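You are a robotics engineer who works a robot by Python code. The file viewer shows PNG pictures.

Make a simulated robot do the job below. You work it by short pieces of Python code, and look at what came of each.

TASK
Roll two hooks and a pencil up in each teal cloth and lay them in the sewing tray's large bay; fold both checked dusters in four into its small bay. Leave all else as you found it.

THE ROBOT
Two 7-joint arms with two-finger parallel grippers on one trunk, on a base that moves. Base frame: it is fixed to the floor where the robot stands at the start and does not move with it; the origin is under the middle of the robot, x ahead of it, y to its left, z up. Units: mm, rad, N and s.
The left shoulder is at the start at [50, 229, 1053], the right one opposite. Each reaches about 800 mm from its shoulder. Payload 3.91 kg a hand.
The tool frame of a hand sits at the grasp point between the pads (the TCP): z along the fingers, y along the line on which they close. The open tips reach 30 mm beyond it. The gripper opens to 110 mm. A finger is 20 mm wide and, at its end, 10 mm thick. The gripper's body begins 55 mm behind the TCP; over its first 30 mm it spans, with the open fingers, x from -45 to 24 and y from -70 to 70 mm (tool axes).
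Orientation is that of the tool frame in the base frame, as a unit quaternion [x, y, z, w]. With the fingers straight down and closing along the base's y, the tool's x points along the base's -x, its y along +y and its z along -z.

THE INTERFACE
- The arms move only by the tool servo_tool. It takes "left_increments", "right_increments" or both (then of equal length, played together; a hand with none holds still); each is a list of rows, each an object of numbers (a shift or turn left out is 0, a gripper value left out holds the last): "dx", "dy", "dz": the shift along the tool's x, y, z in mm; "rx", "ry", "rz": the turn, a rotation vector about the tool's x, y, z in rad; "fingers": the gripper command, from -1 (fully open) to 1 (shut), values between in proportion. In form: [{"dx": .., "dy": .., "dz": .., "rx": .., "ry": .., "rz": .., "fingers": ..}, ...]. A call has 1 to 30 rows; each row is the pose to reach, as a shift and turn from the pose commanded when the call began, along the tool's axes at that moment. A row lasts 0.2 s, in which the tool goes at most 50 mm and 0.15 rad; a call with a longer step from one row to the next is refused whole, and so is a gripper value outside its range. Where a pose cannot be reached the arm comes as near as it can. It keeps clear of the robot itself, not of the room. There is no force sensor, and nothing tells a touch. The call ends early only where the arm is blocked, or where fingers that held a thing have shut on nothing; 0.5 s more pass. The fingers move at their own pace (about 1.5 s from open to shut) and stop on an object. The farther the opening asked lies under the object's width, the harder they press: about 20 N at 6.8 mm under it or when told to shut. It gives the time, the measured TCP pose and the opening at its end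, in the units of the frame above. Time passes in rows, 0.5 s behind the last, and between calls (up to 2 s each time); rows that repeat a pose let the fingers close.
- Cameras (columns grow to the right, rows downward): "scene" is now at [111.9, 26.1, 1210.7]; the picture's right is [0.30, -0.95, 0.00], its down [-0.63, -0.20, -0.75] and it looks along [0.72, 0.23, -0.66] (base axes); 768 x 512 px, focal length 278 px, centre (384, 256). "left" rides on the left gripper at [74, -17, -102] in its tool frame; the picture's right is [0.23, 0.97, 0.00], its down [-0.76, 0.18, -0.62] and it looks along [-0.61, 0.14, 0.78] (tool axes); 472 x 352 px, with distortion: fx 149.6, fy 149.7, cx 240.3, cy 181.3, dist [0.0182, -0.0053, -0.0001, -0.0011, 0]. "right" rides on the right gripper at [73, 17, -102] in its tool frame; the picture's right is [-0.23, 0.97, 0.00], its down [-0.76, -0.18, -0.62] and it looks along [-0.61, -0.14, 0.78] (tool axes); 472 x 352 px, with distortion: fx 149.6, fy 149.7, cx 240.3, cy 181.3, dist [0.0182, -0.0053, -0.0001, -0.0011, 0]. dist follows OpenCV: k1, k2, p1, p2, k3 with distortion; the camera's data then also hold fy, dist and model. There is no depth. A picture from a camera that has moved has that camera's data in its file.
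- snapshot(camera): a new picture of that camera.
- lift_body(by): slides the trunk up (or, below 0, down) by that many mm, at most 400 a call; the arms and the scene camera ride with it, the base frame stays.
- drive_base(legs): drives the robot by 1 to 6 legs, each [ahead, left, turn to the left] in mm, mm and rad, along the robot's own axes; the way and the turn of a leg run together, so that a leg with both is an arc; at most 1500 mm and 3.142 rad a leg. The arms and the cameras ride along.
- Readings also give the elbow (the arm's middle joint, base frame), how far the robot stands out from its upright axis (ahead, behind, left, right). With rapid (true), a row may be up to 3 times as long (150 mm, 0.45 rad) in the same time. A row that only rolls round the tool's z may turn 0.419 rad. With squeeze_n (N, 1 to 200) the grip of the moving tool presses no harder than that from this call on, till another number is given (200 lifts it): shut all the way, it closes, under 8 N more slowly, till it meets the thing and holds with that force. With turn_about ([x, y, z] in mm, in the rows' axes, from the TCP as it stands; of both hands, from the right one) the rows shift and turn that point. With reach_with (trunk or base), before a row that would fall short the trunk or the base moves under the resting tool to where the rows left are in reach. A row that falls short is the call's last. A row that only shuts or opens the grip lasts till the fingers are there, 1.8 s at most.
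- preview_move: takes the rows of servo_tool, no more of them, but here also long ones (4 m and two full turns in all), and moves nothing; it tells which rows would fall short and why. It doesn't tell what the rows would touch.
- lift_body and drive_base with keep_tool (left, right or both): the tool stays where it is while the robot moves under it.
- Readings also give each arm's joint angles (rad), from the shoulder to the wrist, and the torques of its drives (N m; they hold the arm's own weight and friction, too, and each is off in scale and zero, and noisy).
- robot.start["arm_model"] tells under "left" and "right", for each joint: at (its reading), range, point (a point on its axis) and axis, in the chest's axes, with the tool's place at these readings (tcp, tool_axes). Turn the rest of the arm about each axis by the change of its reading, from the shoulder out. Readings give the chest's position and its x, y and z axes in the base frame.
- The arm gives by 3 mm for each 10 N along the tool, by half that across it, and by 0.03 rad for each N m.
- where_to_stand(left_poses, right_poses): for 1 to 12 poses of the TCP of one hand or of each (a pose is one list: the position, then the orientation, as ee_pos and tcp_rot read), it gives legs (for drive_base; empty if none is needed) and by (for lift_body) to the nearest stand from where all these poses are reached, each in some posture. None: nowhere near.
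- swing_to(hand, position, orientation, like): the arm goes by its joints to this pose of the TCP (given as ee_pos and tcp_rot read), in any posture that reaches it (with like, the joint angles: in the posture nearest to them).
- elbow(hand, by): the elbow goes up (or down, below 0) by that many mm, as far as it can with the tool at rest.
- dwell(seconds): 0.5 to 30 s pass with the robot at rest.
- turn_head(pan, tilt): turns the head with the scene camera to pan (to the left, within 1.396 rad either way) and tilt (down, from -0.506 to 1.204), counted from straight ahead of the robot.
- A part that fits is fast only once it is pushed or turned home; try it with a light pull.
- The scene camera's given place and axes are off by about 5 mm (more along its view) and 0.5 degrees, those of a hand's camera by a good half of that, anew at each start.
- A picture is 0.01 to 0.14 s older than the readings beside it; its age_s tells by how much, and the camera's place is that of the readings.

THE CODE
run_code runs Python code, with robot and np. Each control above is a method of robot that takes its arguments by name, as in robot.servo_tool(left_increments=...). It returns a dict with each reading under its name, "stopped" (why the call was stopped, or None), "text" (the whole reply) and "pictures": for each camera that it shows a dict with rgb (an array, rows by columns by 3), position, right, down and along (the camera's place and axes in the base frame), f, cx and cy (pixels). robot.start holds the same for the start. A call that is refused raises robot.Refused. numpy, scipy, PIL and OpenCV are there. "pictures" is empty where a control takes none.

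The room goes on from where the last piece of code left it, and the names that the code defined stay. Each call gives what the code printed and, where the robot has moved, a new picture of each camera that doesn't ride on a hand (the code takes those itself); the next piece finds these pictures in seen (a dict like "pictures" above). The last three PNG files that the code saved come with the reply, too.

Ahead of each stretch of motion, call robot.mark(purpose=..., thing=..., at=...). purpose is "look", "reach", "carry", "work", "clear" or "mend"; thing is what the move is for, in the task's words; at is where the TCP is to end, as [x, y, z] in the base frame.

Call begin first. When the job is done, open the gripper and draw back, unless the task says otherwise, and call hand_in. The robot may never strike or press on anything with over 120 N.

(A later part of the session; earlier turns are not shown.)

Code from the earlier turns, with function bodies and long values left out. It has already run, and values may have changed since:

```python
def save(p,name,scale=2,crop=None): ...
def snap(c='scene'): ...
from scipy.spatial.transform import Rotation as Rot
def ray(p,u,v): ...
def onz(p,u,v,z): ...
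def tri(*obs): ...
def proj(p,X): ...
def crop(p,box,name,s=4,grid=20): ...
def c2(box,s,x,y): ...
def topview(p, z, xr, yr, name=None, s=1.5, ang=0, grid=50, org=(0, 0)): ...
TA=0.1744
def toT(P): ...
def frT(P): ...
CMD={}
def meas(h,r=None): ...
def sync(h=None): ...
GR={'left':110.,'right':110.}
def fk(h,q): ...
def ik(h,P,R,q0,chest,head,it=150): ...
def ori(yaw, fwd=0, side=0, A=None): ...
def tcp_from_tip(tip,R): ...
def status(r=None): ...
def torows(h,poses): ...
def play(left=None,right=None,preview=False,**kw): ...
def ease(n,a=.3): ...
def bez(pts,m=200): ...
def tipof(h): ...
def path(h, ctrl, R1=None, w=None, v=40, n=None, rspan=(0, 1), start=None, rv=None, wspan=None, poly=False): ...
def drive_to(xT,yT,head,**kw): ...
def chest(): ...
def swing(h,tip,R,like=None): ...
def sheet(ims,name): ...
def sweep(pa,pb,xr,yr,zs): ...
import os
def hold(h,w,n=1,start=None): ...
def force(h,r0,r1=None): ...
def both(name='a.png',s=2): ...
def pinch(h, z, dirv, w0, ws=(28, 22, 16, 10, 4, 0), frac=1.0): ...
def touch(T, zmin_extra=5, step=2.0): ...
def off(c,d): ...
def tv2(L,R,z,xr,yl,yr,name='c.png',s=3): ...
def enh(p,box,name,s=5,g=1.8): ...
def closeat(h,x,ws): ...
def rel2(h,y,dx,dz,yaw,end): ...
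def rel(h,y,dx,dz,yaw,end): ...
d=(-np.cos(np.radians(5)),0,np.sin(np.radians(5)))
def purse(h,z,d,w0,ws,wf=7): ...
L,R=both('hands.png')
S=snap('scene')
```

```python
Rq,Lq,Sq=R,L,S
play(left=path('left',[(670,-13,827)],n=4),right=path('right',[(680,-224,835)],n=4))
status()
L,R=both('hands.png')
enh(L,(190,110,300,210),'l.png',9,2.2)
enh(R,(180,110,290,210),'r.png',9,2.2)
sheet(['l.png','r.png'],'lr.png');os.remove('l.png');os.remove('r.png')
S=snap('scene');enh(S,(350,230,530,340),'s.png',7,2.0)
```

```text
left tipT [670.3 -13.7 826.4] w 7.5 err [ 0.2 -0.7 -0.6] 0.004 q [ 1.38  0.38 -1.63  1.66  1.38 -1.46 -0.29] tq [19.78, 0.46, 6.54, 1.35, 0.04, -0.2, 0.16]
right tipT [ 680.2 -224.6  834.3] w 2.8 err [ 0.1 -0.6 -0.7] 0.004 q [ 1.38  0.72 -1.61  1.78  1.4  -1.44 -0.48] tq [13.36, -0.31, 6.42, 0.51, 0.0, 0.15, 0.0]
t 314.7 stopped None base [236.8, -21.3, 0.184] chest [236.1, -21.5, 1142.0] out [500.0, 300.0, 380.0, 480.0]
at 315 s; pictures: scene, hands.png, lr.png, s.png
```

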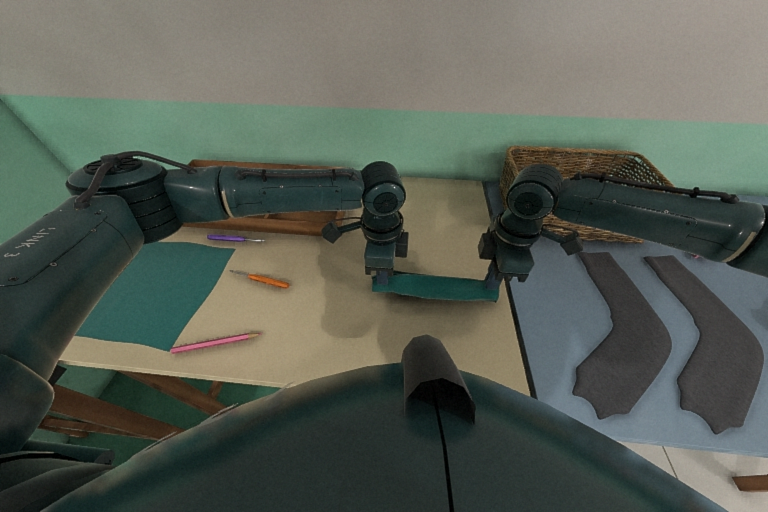

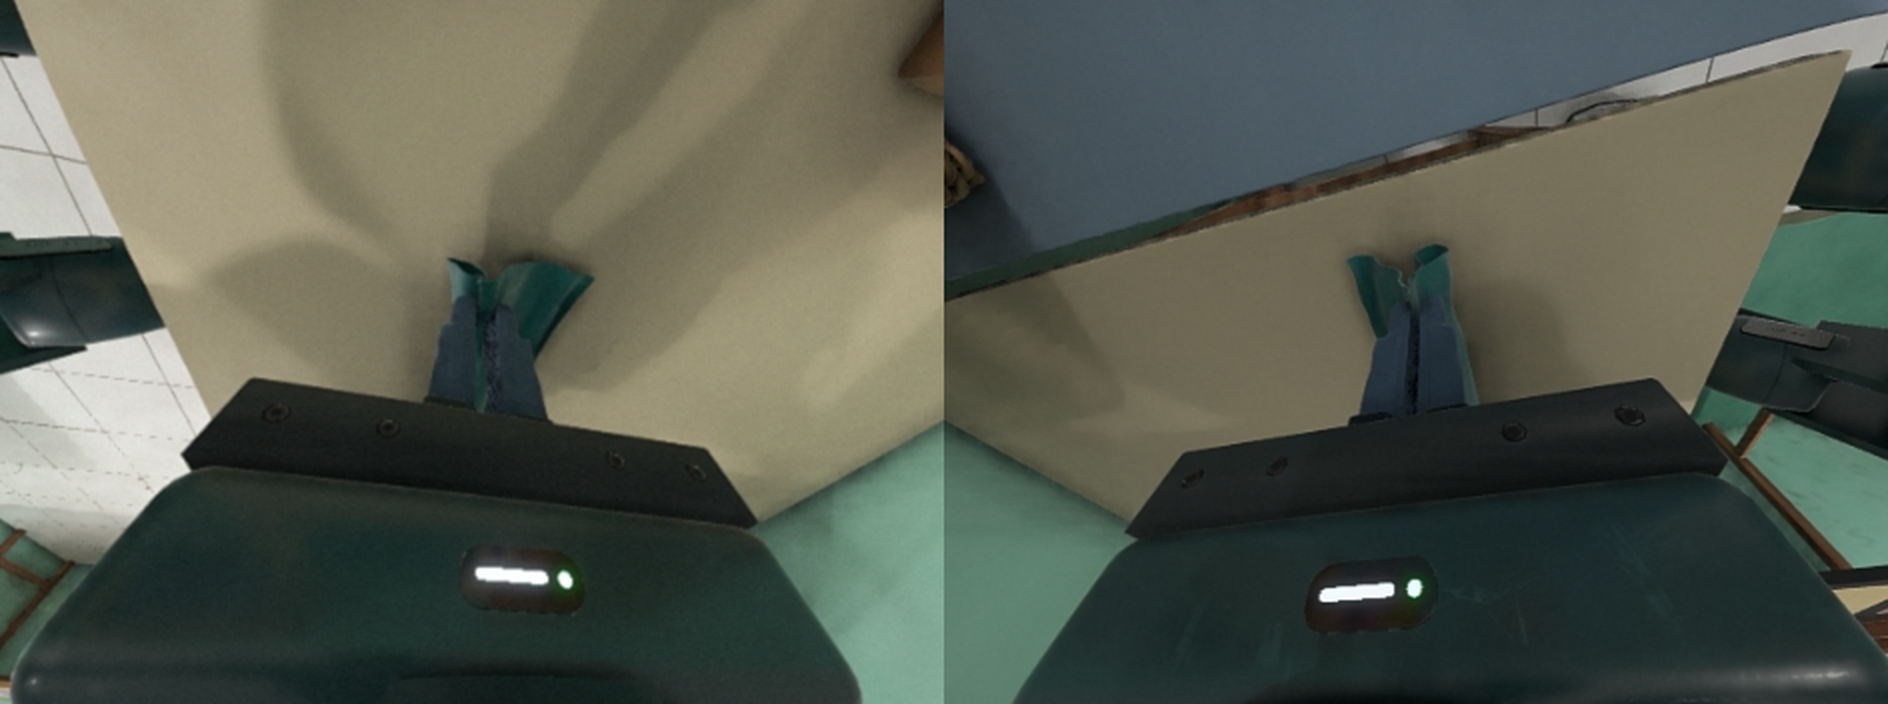

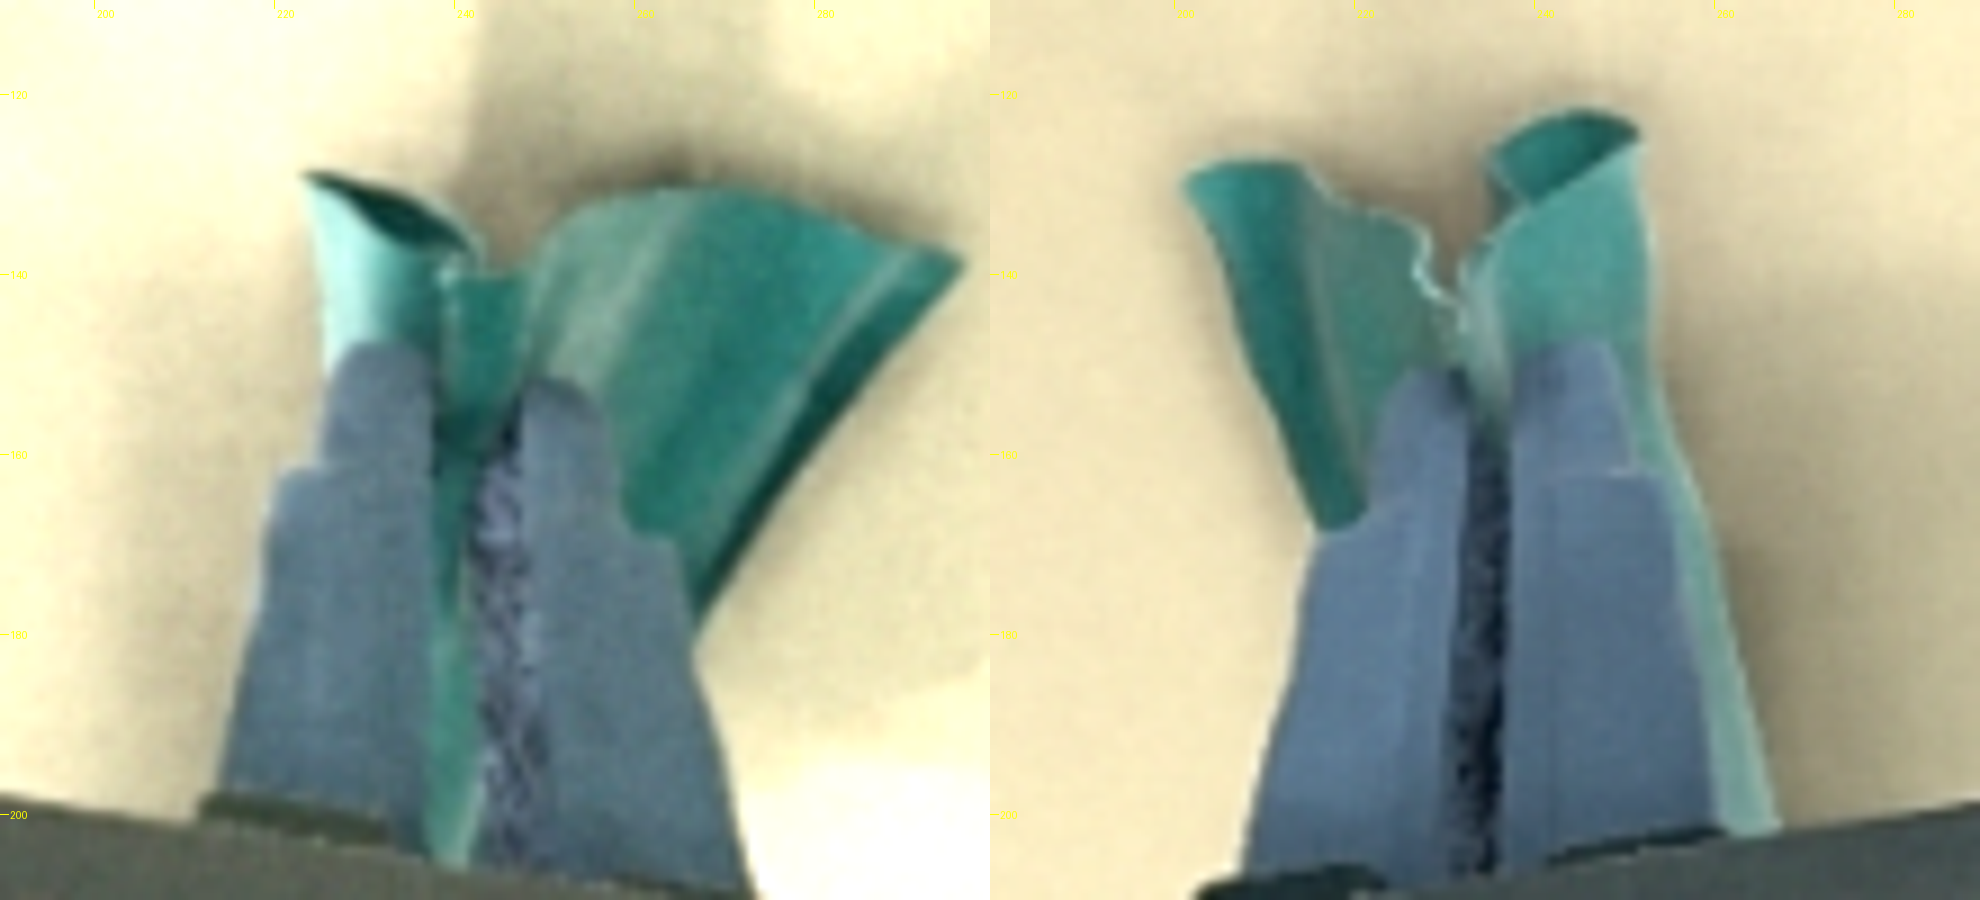

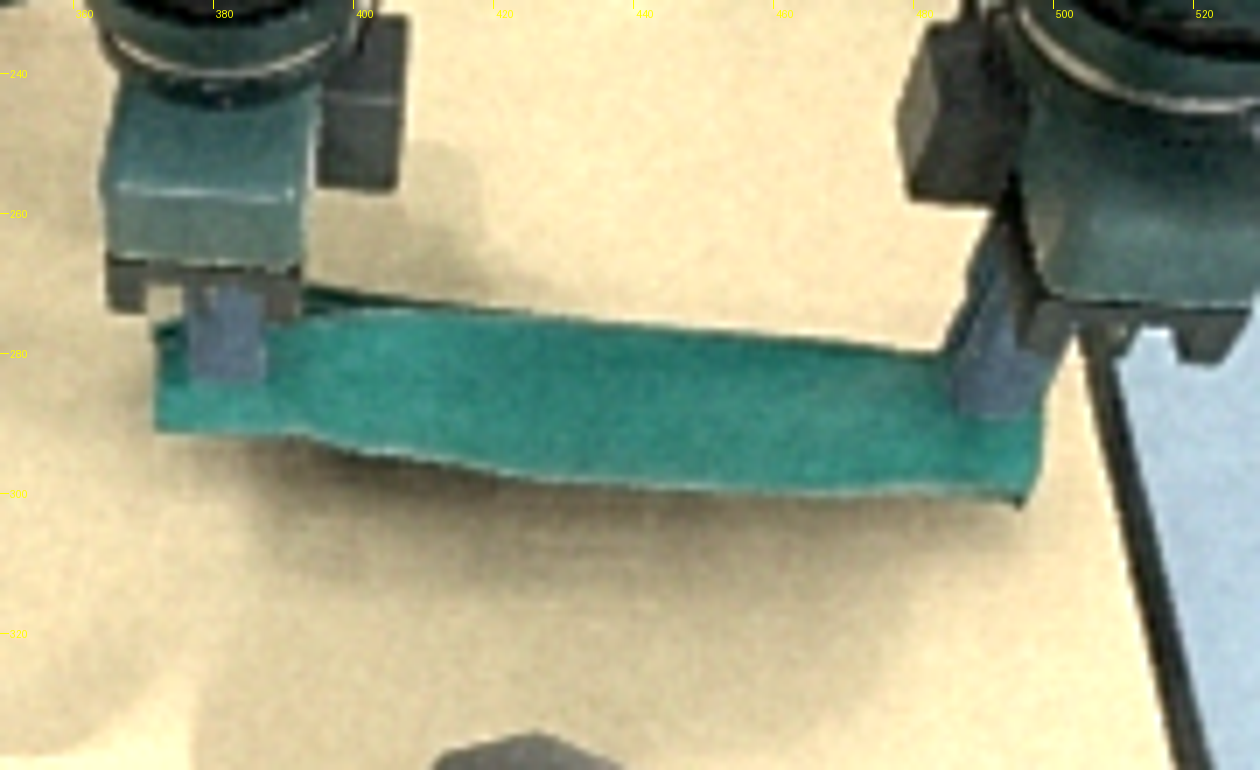

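```python
Rq,Lq,Sq=R,L,S
play(left=path('left',[(670,-12,862)],n=5),right=path('right',[(678,-225,868)],n=5))
status()
L,R=both('hands.png')
enh(L,(190,110,300,210),'l.png',9,2.2)
enh(R,(180,110,290,210),'r.png',9,2.2)
sheet(['l.png','r.png'],'lr.png');os.remove('l.png');os.remove('r.png')
S=snap('scene');enh(S,(350,230,530,340),'s.png',7,2.0)
```

```text
left tipT [670.  -12.1 861.4] w 7.5 err [-0.  -0.1 -0.6] 0.004 q [ 1.44  0.4  -1.6   1.69  1.44 -1.5  -0.28] tq [18.3, 0.13, 5.77, 0.52, -0.06, -0.2, 0.03]
right tipT [ 677.4 -225.3  867.5] w 2.8 err [-0.7 -0.3 -0.5] 0.003 q [ 1.43  0.74 -1.57  1.82  1.45 -1.51 -0.48] tq [13.72, -0.23, 6.74, 0.52, -0.05, 0.04, 0.08]
t 316.3 stopped None base [236.8, -21.3, 0.184] chest [236.2, -21.8, 1142.7] out [500.0, 300.0, 390.0, 480.0]
at 316 s; pictures: scene, hands.png, lr.png, s.png
```

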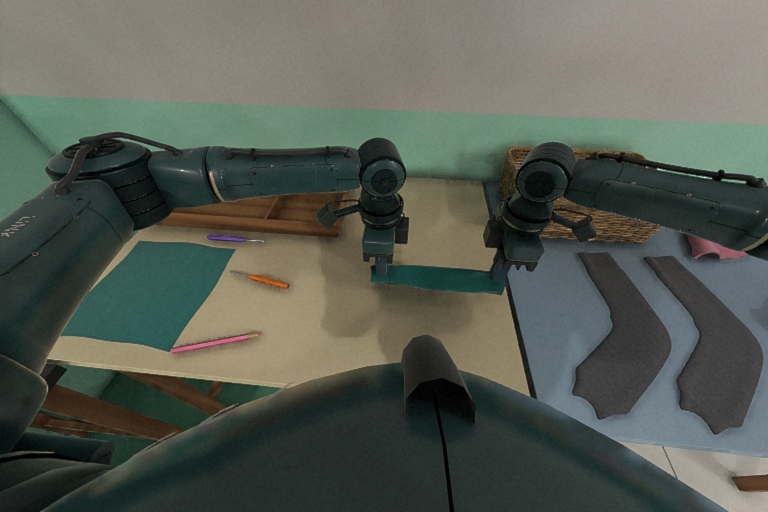

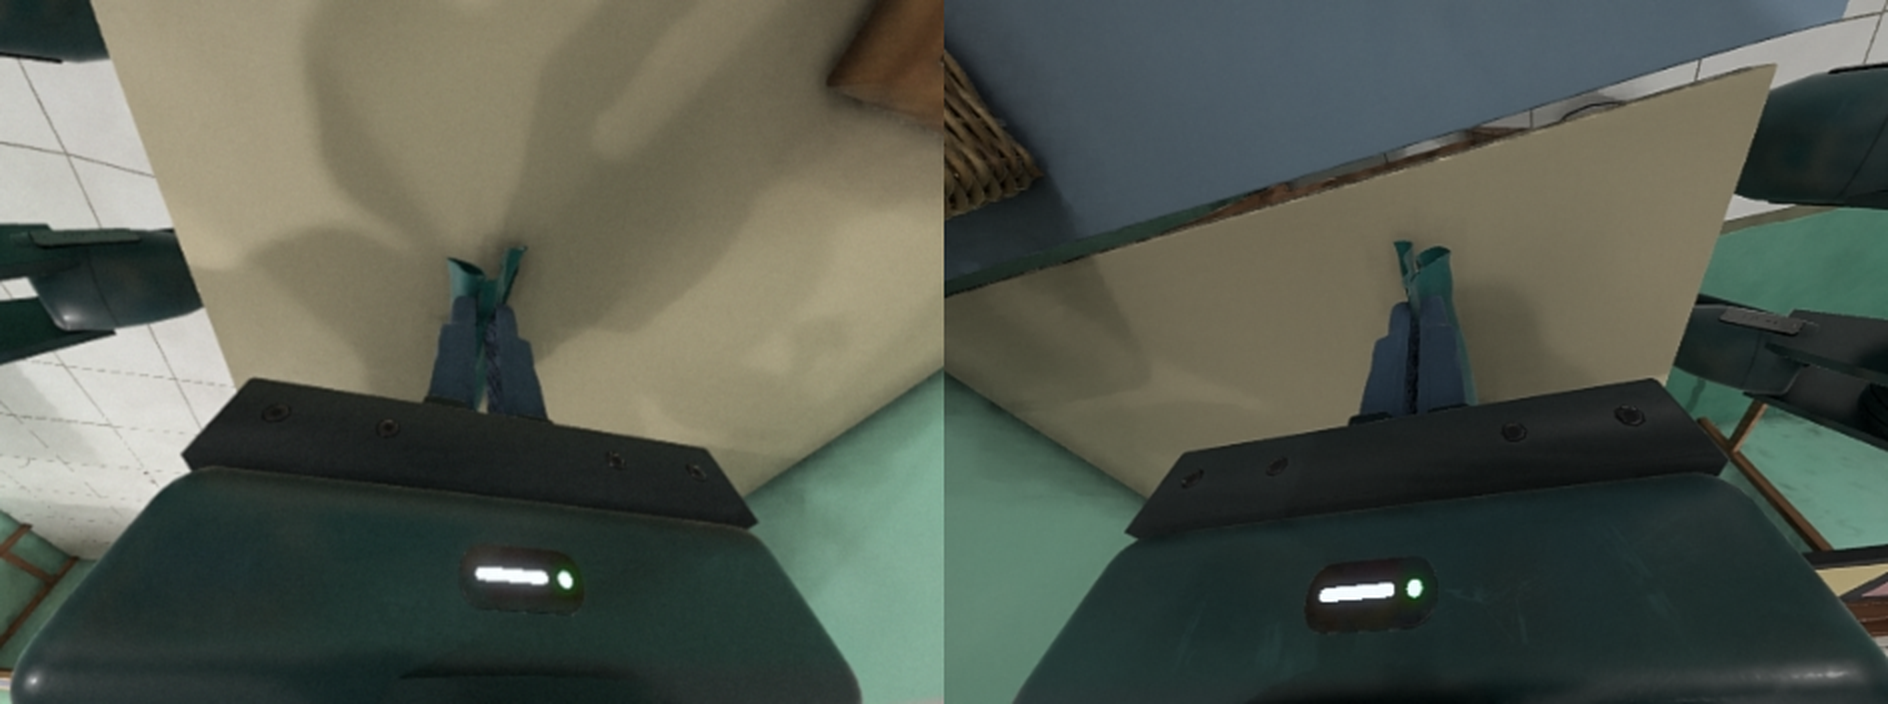

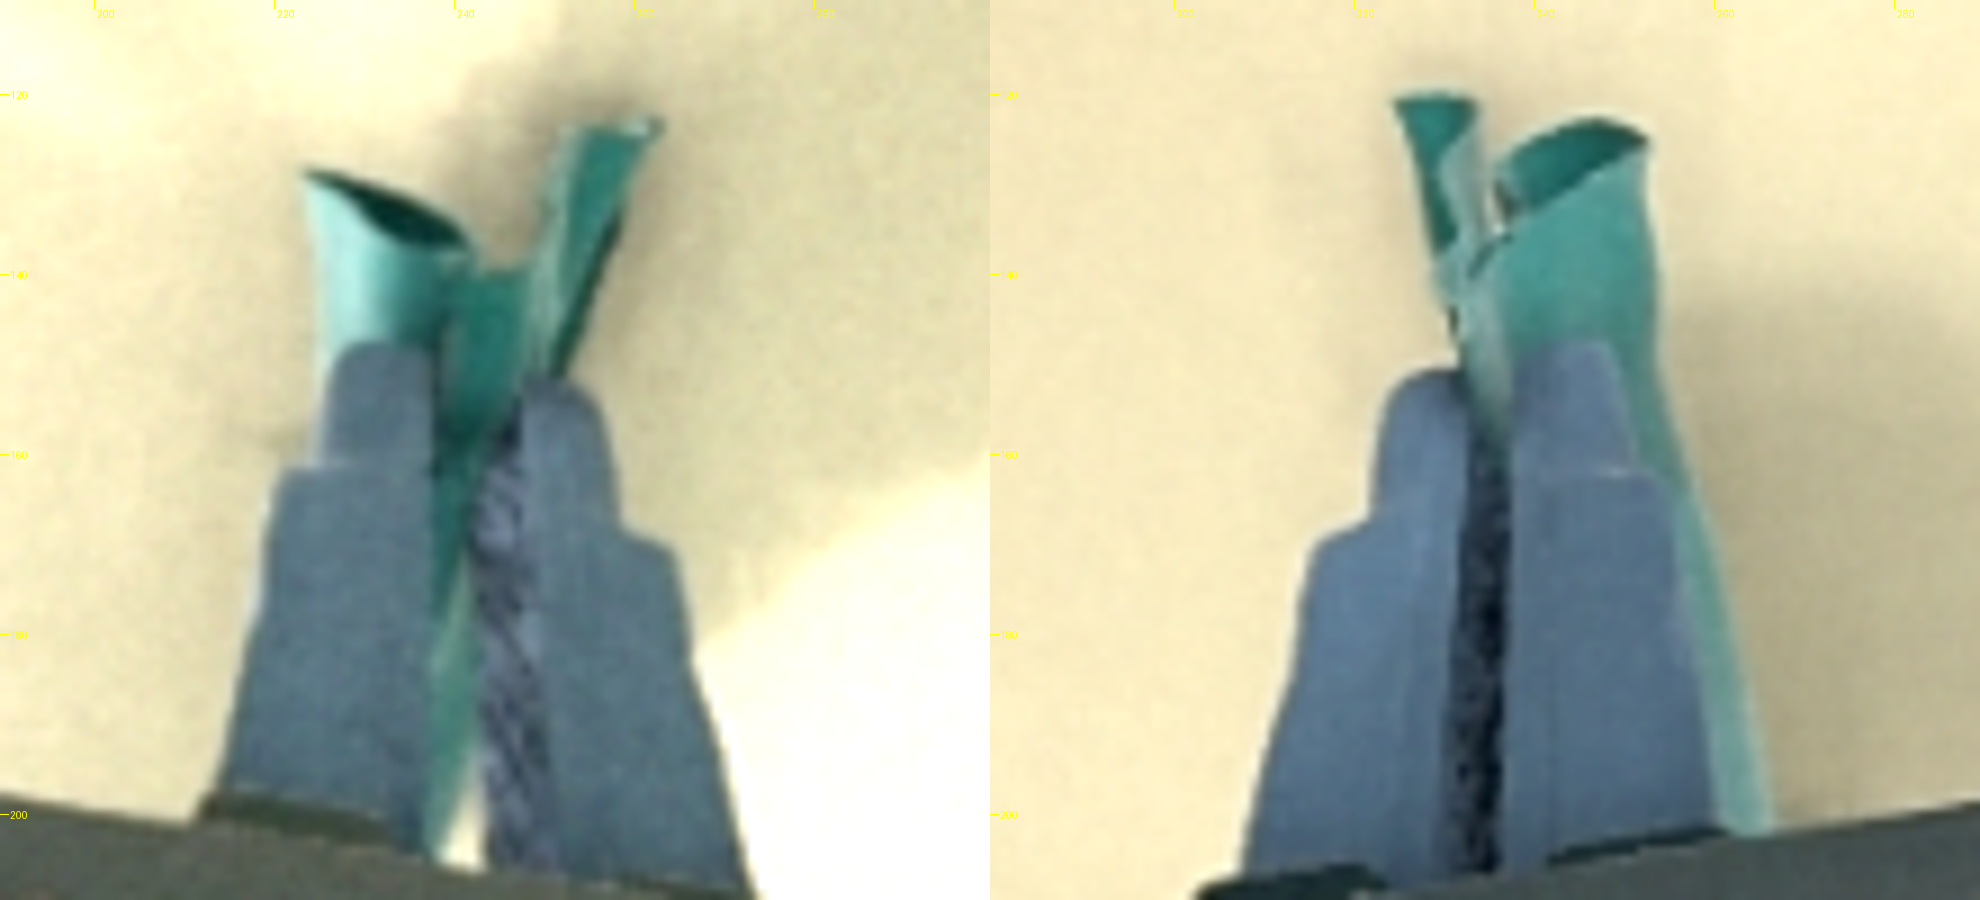

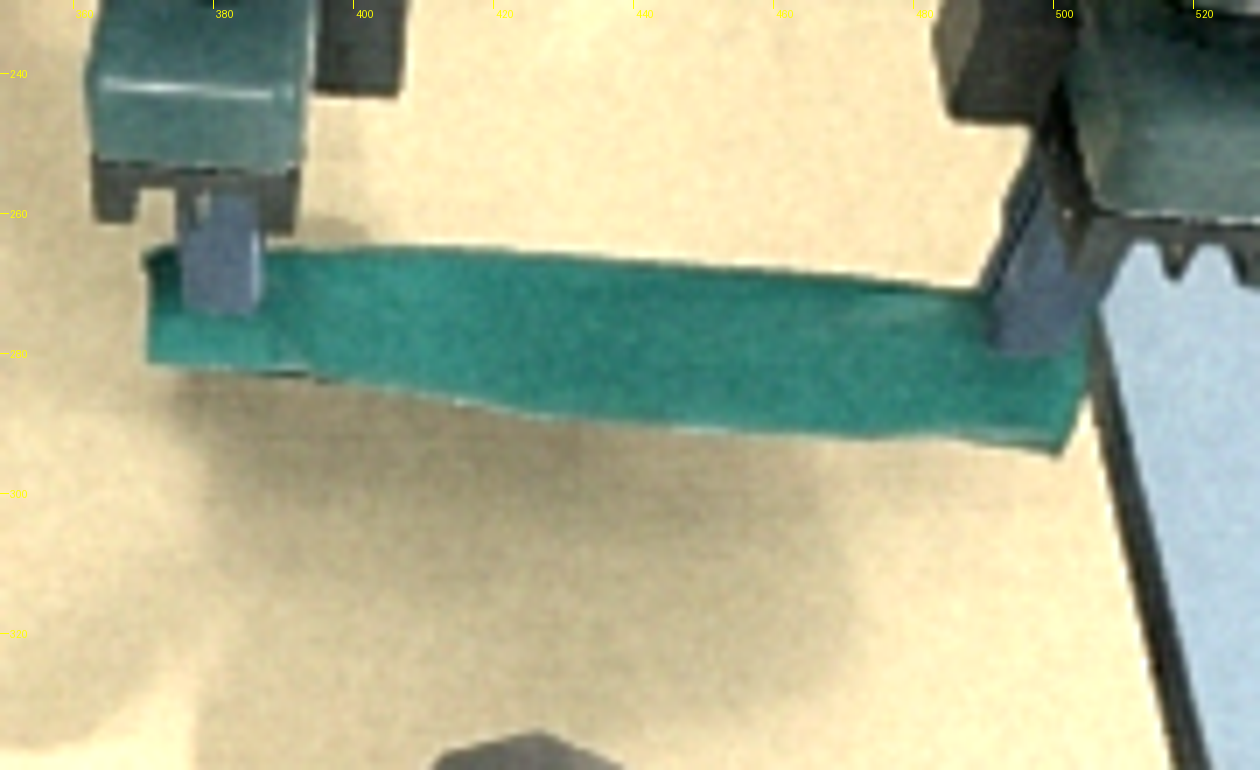

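```python
robot.mark(purpose='carry',thing='rolled teal cloth (to the large bay)',at=frT([930,568,850]).round().tolist())
play(left=path('left',[(670,-12,915)],R1=ori(90,10),n=5),right=path('right',[(678,-225,921)],R1=ori(-90,10),n=5))
r=drive_to(275,295,0.15)
print(r['text'][:600])
status()
print(toT(np.r_[r['robot x, y, heading'][:2],0]))
L,R=both('hands.png')
S=snap('scene');save(S,'scene2.png')
```

```text
t: 321.5
left_ee_pos: [611.1, 538.1, 943.7]
left_tcp_rot: [0.581, 0.809, 0.07, 0.051]
left_grip_width: 7.5
left_joint angles: [1.534, 0.436, -1.567, 1.857, 1.365, -1.539, -0.155]
left_joint torques: [18.11, -0.46, 6.46, -0.1, -0.16, -0.09, 0.09]
left_elbow: [423.1, 784.0, 1132.2]
right_ee_pos: [687.1, 339.2, 949.9]
right_tcp_rot: [0.81, -0.58, 0.051, -0.068]
right_grip_width: 2.8
right_joint angles: [1.511, 0.794, -1.518, 1.988, 1.377, -1.538, -0.374]
right_joint torques: [12.34, 0.36, 6.34, 0.07, -0.19, 0.33, -0.03]
right_elbow: [622.9, 31.1, 1129.9]
trunk travel left (down, up): [-363.0, 140
left tipT [700.3 424.6 914.2] w 7.5 err [0. 0. 0.] 0.0 q [ 1.53  0.44 -1.57  1.86  1.36 -1.54 -0.16] tq [18.11, -0.46, 6.46, -0.1, -0.16, -0.09, 0.09]
right tipT [740.6 215.5 920.3] w 2.8 err [0. 0. 0.] 0.0 q [ 1.51  0.79 -1.52  1.99  1.38 -1.54 -0.37] tq [12.34, 0.36, 6.34, 0.07, -0.19, 0.33, -0.03]
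t 321.5 stopped None base [215.0, 350.2, 0.334] chest [214.6, 350.1, 1143.1] out [490.0, 300.0, 400.0, 500.0]
[272.50437579 307.58154232   0.        ]
at 322 s; pictures: scene, hands.png, scene2.png
```

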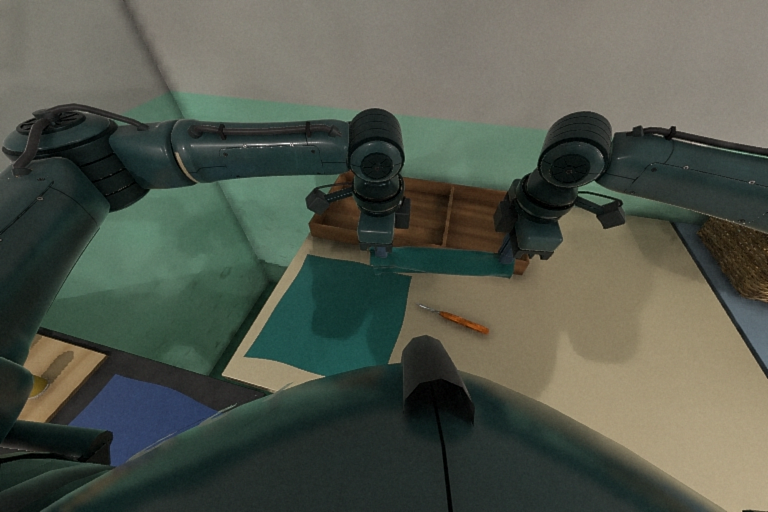

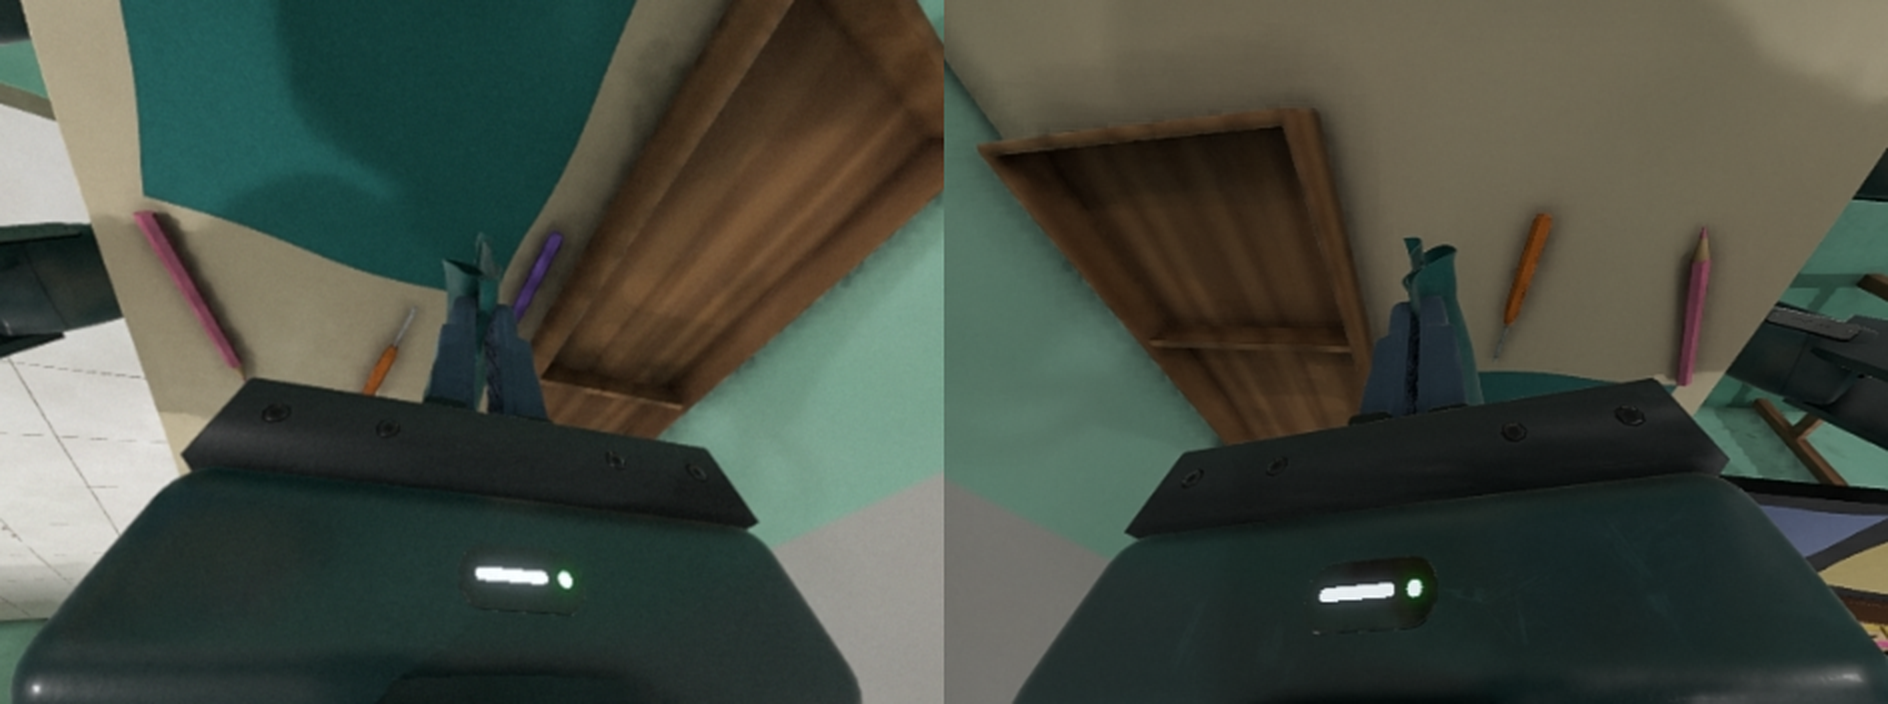

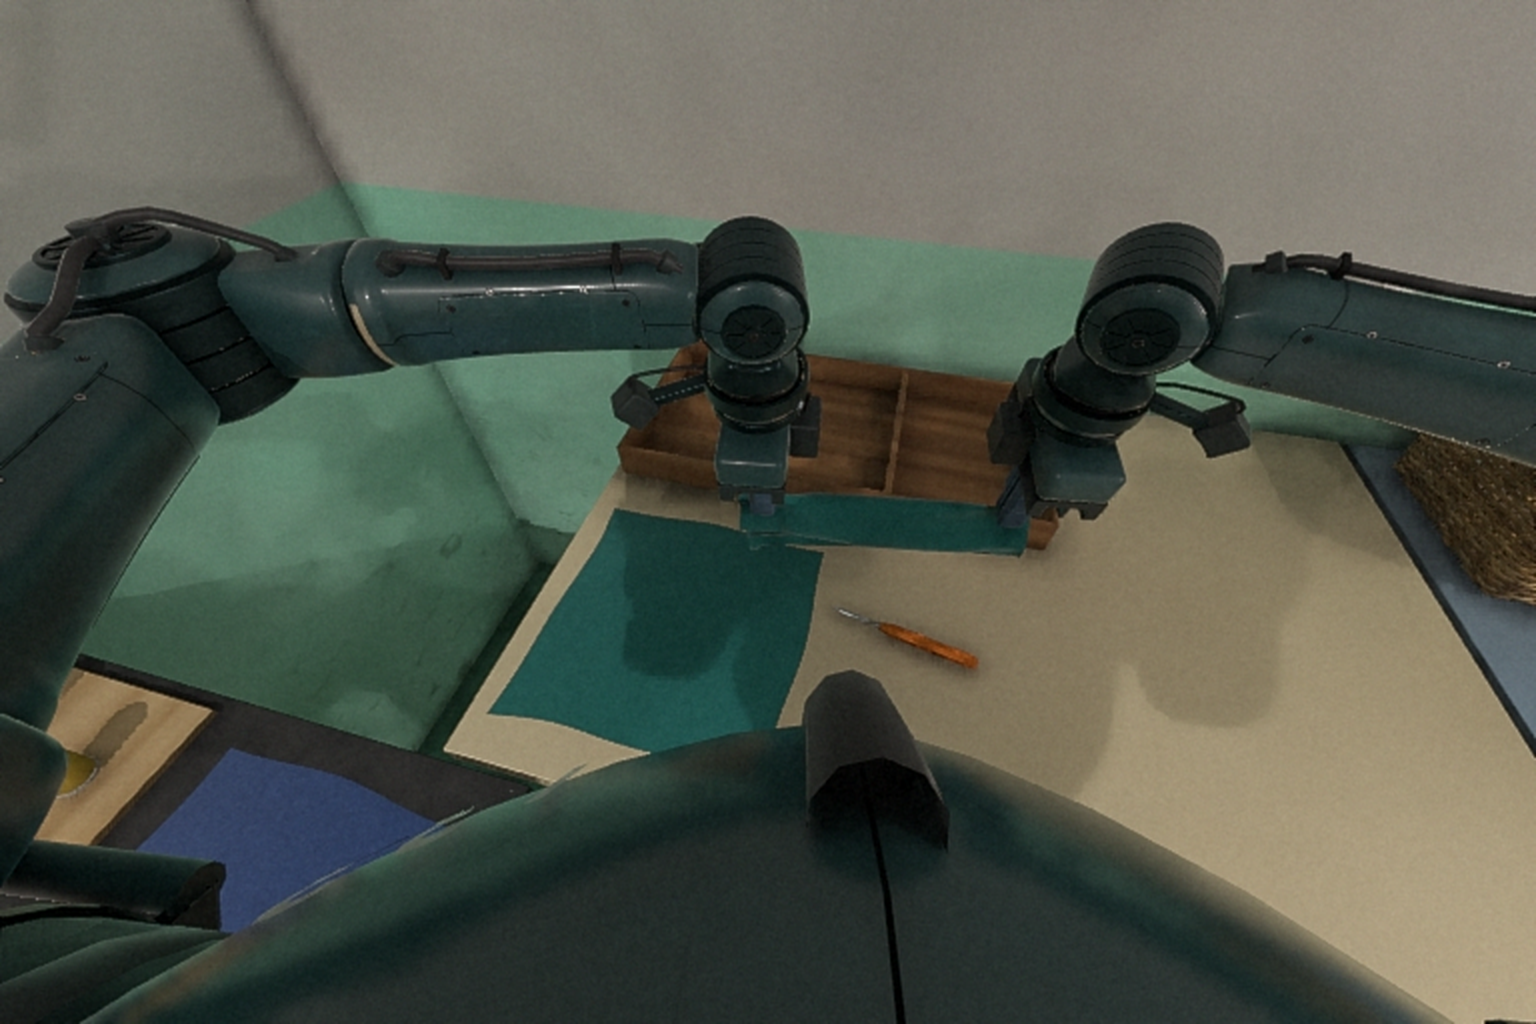

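```python
topview(S,825,(760,1120),(60,700),'t1.png',2,ang=TA)
topview(L,825,(760,1120),(250,700),'c1.png',2,ang=TA);topview(R,827,(760,1120),(60,450),'c2.png',2,ang=TA);sheet(['c1.png','c2.png'],'c.png');os.remove('c1.png');os.remove('c2.png')
topview(L,787,(450,850),(250,680),'c1.png',2,ang=TA);topview(R,791,(450,850),(100,420),'c2.png',2,ang=TA);sheet(['c1.png','c2.png'],'c3.png');os.remove('c1.png');os.remove('c2.png')
L1,R1_,S1=L,R,S
```

```text
at 322 s; pictures: t1.png, c.png, c3.png
```

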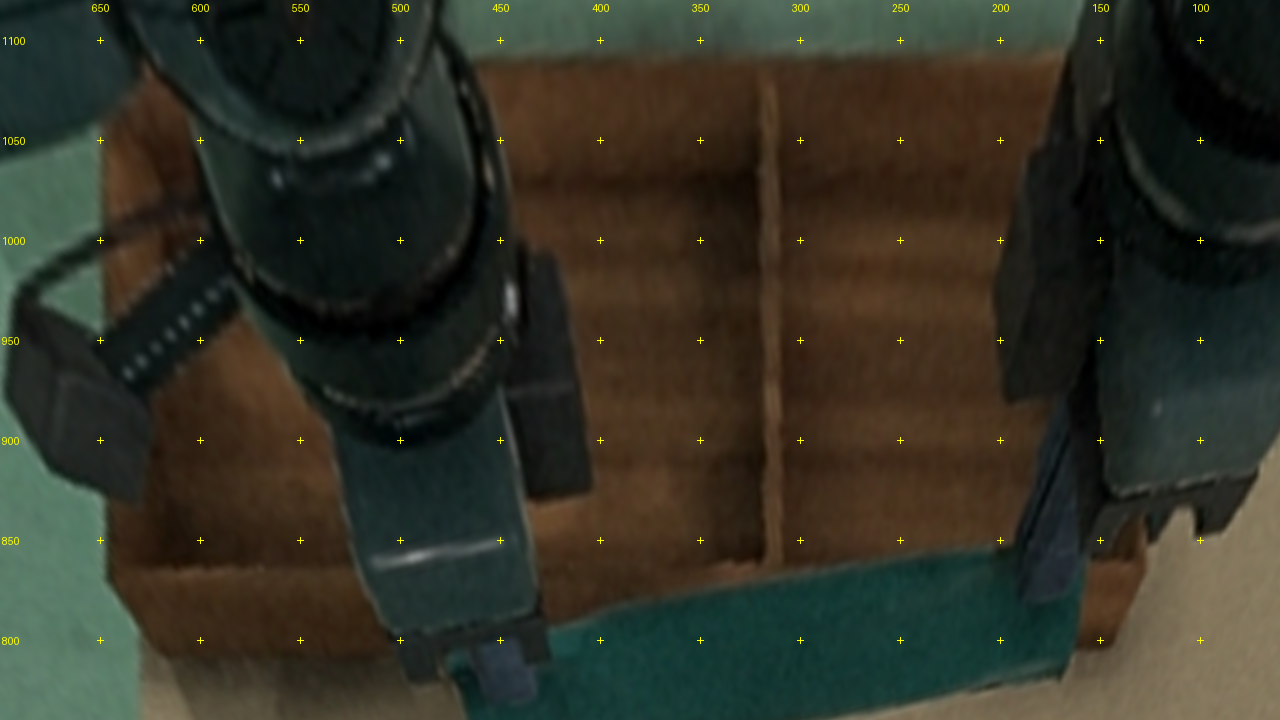

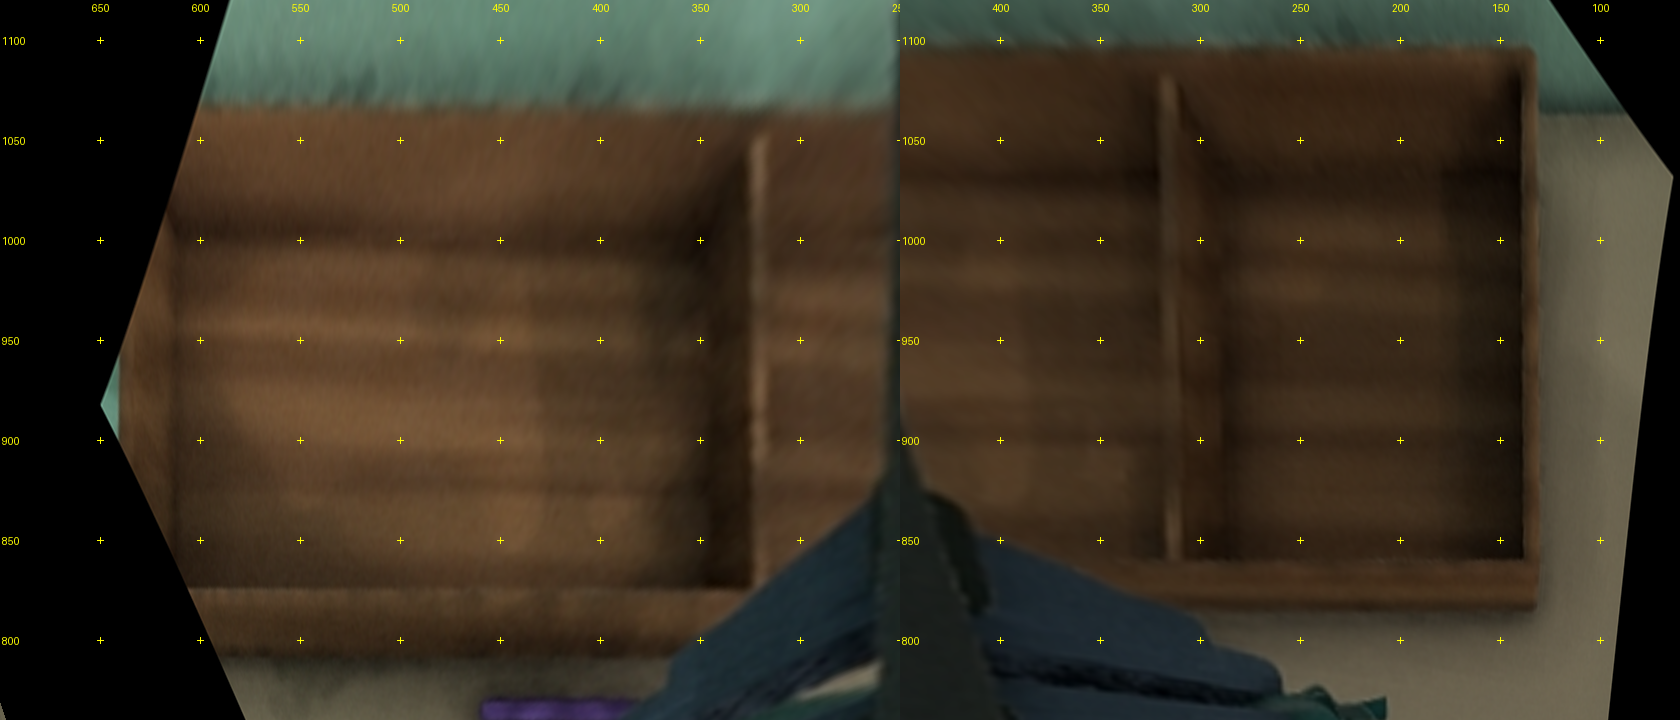

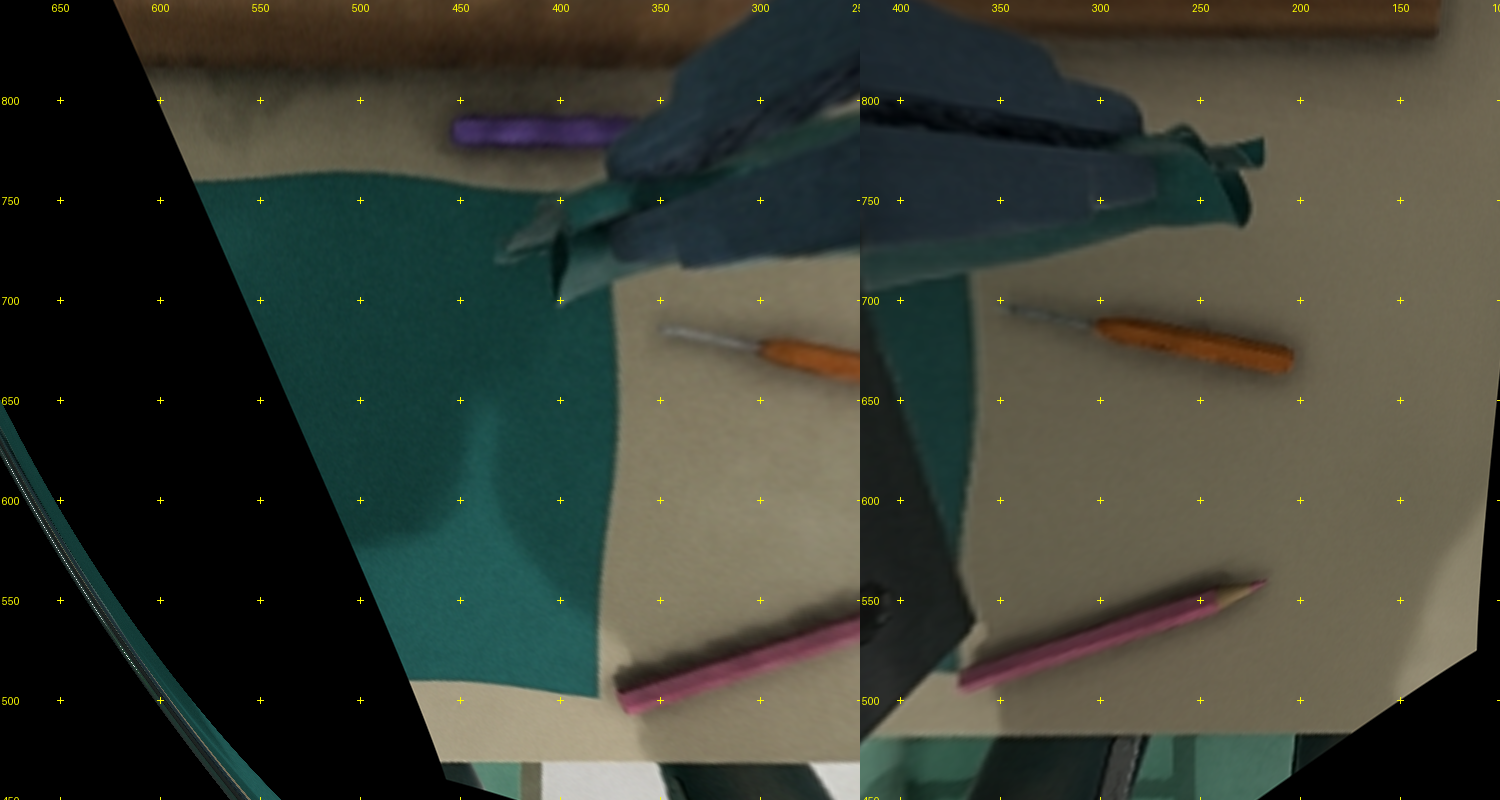

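```python
pl=path('left',[(790,520,925),(900,573,925),(922,573,872)],R1=ori(90,35),v=30,rspan=(0,.8))
tl0,tr0=tipof('left'),tipof('right');d0=tr0-tl0
def mate(pl,d0,d1,Rr1,rspan=(0,.8),w=None):
    # right-hand rows that keep the separation while the pair turns from d0 to d1
    out=[];Rl0=CMD['left'][1];Rr0=CMD['right'][1];Rl1=pl[-1][1];tot=max((Rl1*Rl0.inv()).magnitude(),1e-6);rv=(Rr1*Rr0.inv()).as_rotvec()
    a0,a1=np.arctan2(d0[1],d0[0]),np.arctan2(d1[1],d1[0]);l0,l1=np.hypot(*d0[:2]),np.hypot(*d1[:2])
    for i,(p,Rl,_) in enumerate(pl):
        u=min(1,(Rl*Rl0.inv()).magnitude()/tot) if tot>1e-3 else (i+1)/len(pl)
        a=a0+(a1-a0)*u;l=l0+(l1-l0)*u
        t=toT(p+30*Rl.as_matrix()[:,2])+[l*np.cos(a),l*np.sin(a),d0[2]+(d1[2]-d0[2])*u];Rr=Rot.from_rotvec(rv*u)*Rr0
        out.append((tcp_from_tip(frT(t),Rr),Rr,GR['right'] if w is None else w))
    return out
pr=mate(pl,d0,np.array([9,-212.8,5]),ori(-90,35))
r=play(left=pl+path('left',[(970,573,826)],start=pl[-1],n=2),right=pr+path('right',[(979,360,830)],start=pr[-1],n=2),preview=True)
if 'every row' in r['text']: play(left=pl,right=pr)
status()
L,R=both('hands.png')
S=snap('scene');enh(S,(280,140,540,300),'s.png',5,2.0)
```

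```text
every row is in reach
left tipT [921.8 572.8 872. ] w 7.5 err [-0.2 -0.1  0. ] 0.004 q [ 1.41  0.51 -1.59  1.24  1.07 -0.94 -0.84] tq [22.82, 1.38, 6.17, 0.46, -0.44, 0.29, 0.17]
right tipT [930.2 360.9 877. ] w 2.8 err [-0.7  0.6  0. ] 0.005 q [ 1.44  0.2  -1.63  1.18  0.89 -1.22 -0.28] tq [17.34, 0.2, 5.88, 0.37, -0.61, 0.25, 0.01]
t 325.8 stopped None base [215.0, 350.5, 0.336] chest [214.1, 350.5, 1140.5] out [700.0, 300.0, 430.0, 340.0]
at 327 s; pictures: scene, hands.png, s.png
```

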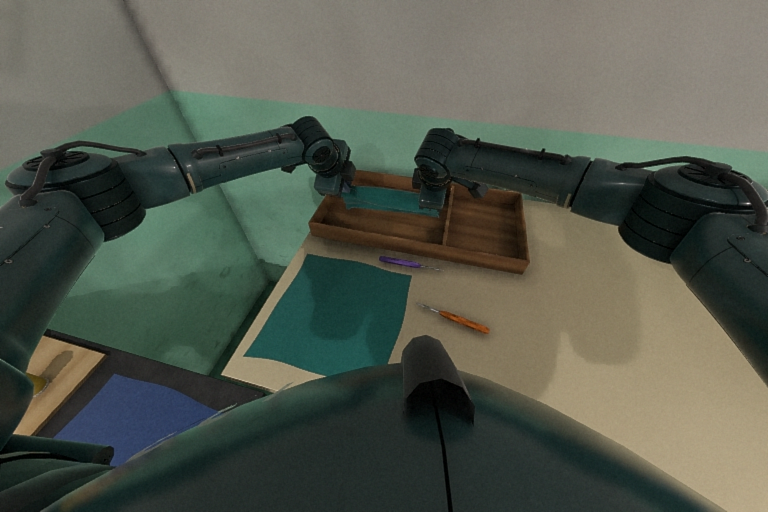

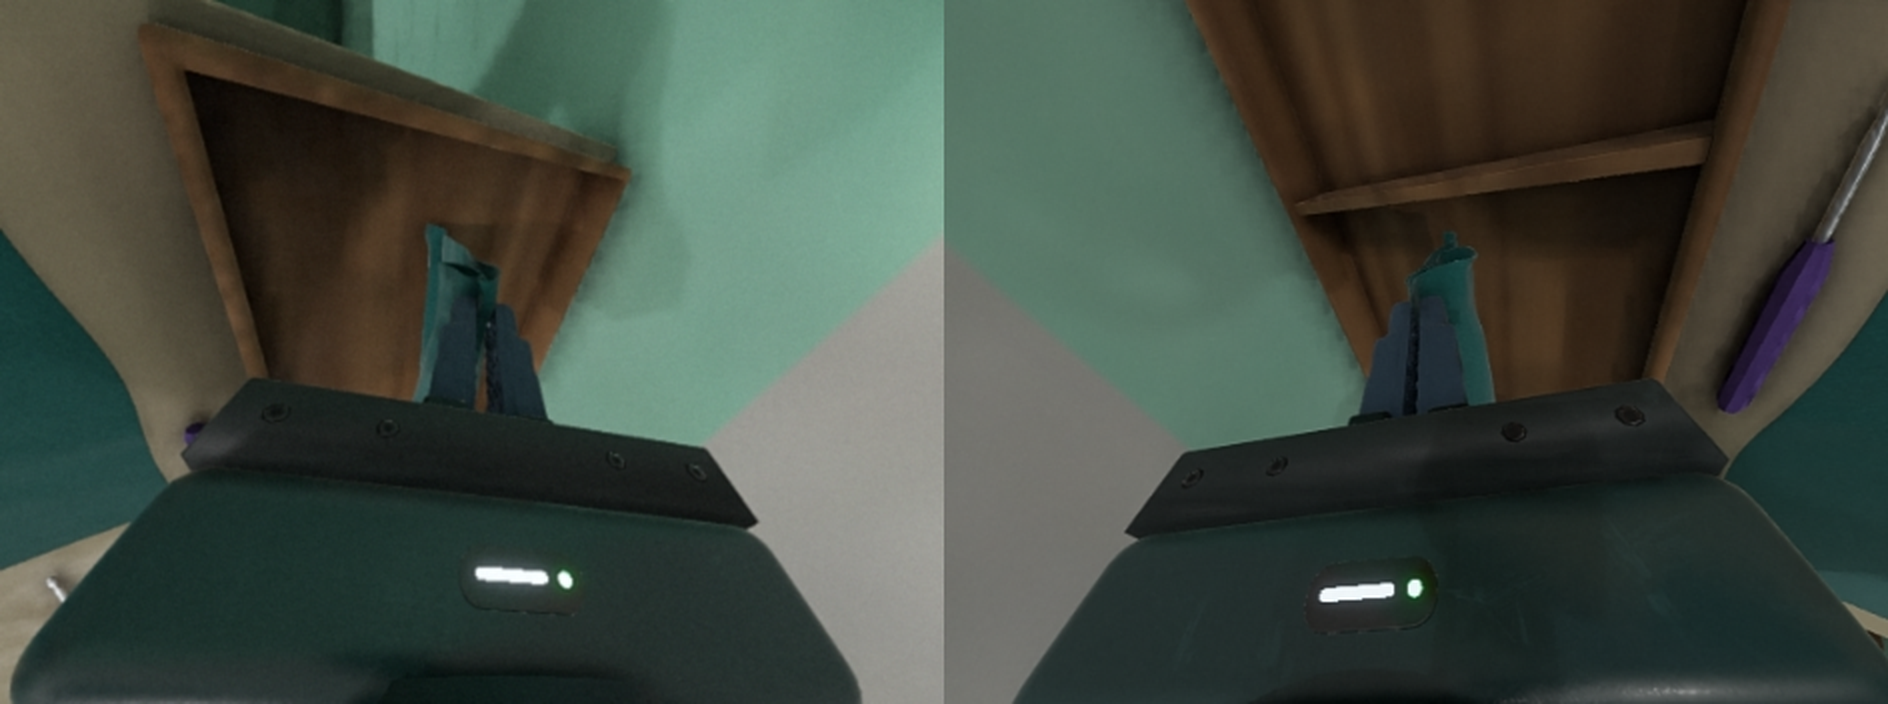

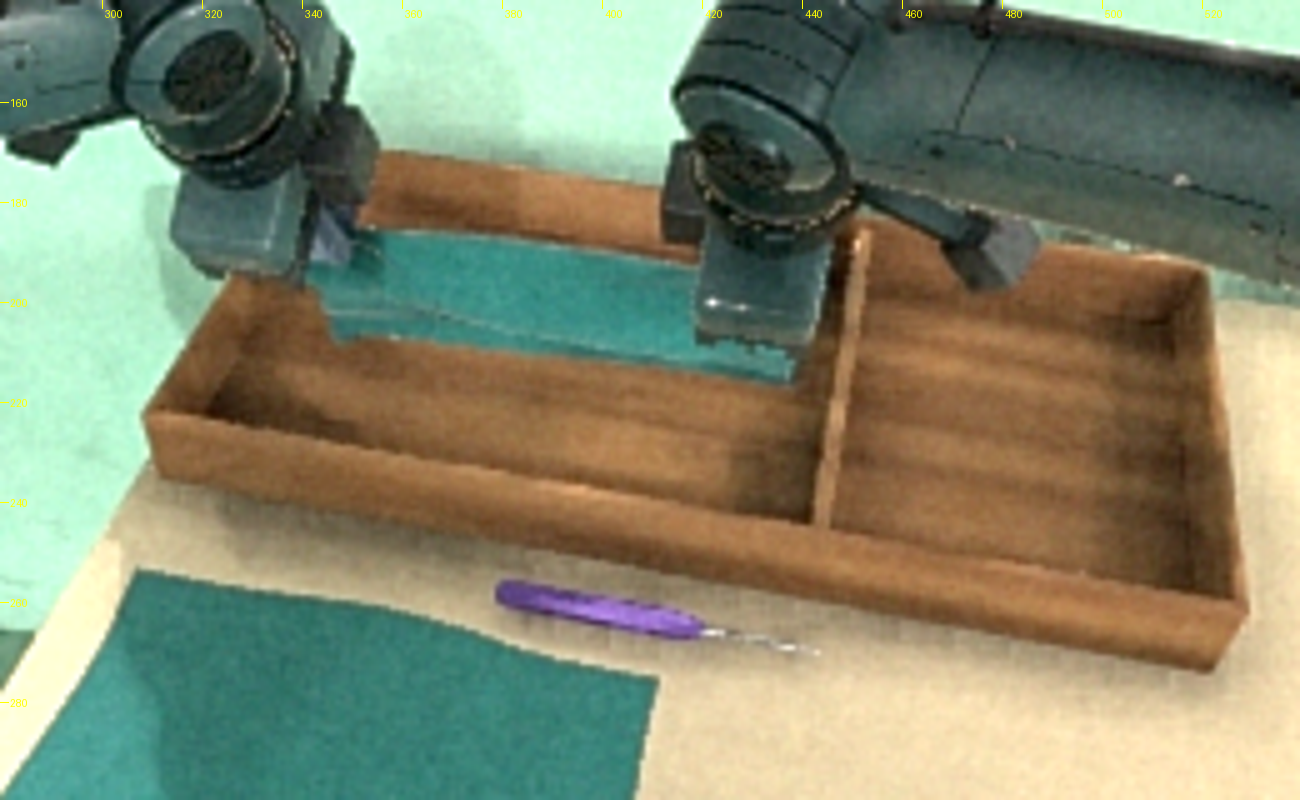

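```python
for n,a,b in [('L tail corner',(L,215,113),(S,347,207.5)),('R tail corner',(R,253,116),(S,438,216)),('L pocket',(L,222,131),(S,343,200))]:
    x,e=tri(a,b);print(n,toT(x).round(1),e)
enh(L,(190,100,290,200),'l.png',9,2.2)
enh(R,(200,100,300,200),'r.png',9,2.2)
sheet(['l.png','r.png'],'lr.png');os.remove('l.png');os.remove('r.png')
print(toT(L1['position']),toT(L['position']))
topview(L,793,(800,1100),(450,660),'c1.png',3,ang=TA);topview(R,795,(800,1100),(250,460),'c2.png',3,ang=TA);sheet(['c1.png','c2.png'],'c.png');os.remove('c1.png');os.remove('c2.png')
```

```text
L tail corner [933.8 587.2 798.4] [4.8, 4.8]
R tail corner [944.3 339.2 819.3] [1.2, 1.2]
L pocket [917.5 585.4 839.7] [1.0, 1.0]
[ 649.99130469  491.77510492 1041.9       ] [831.54898845 646.8236698  970.9       ]
at 327 s; pictures: lr.png, c.png
```

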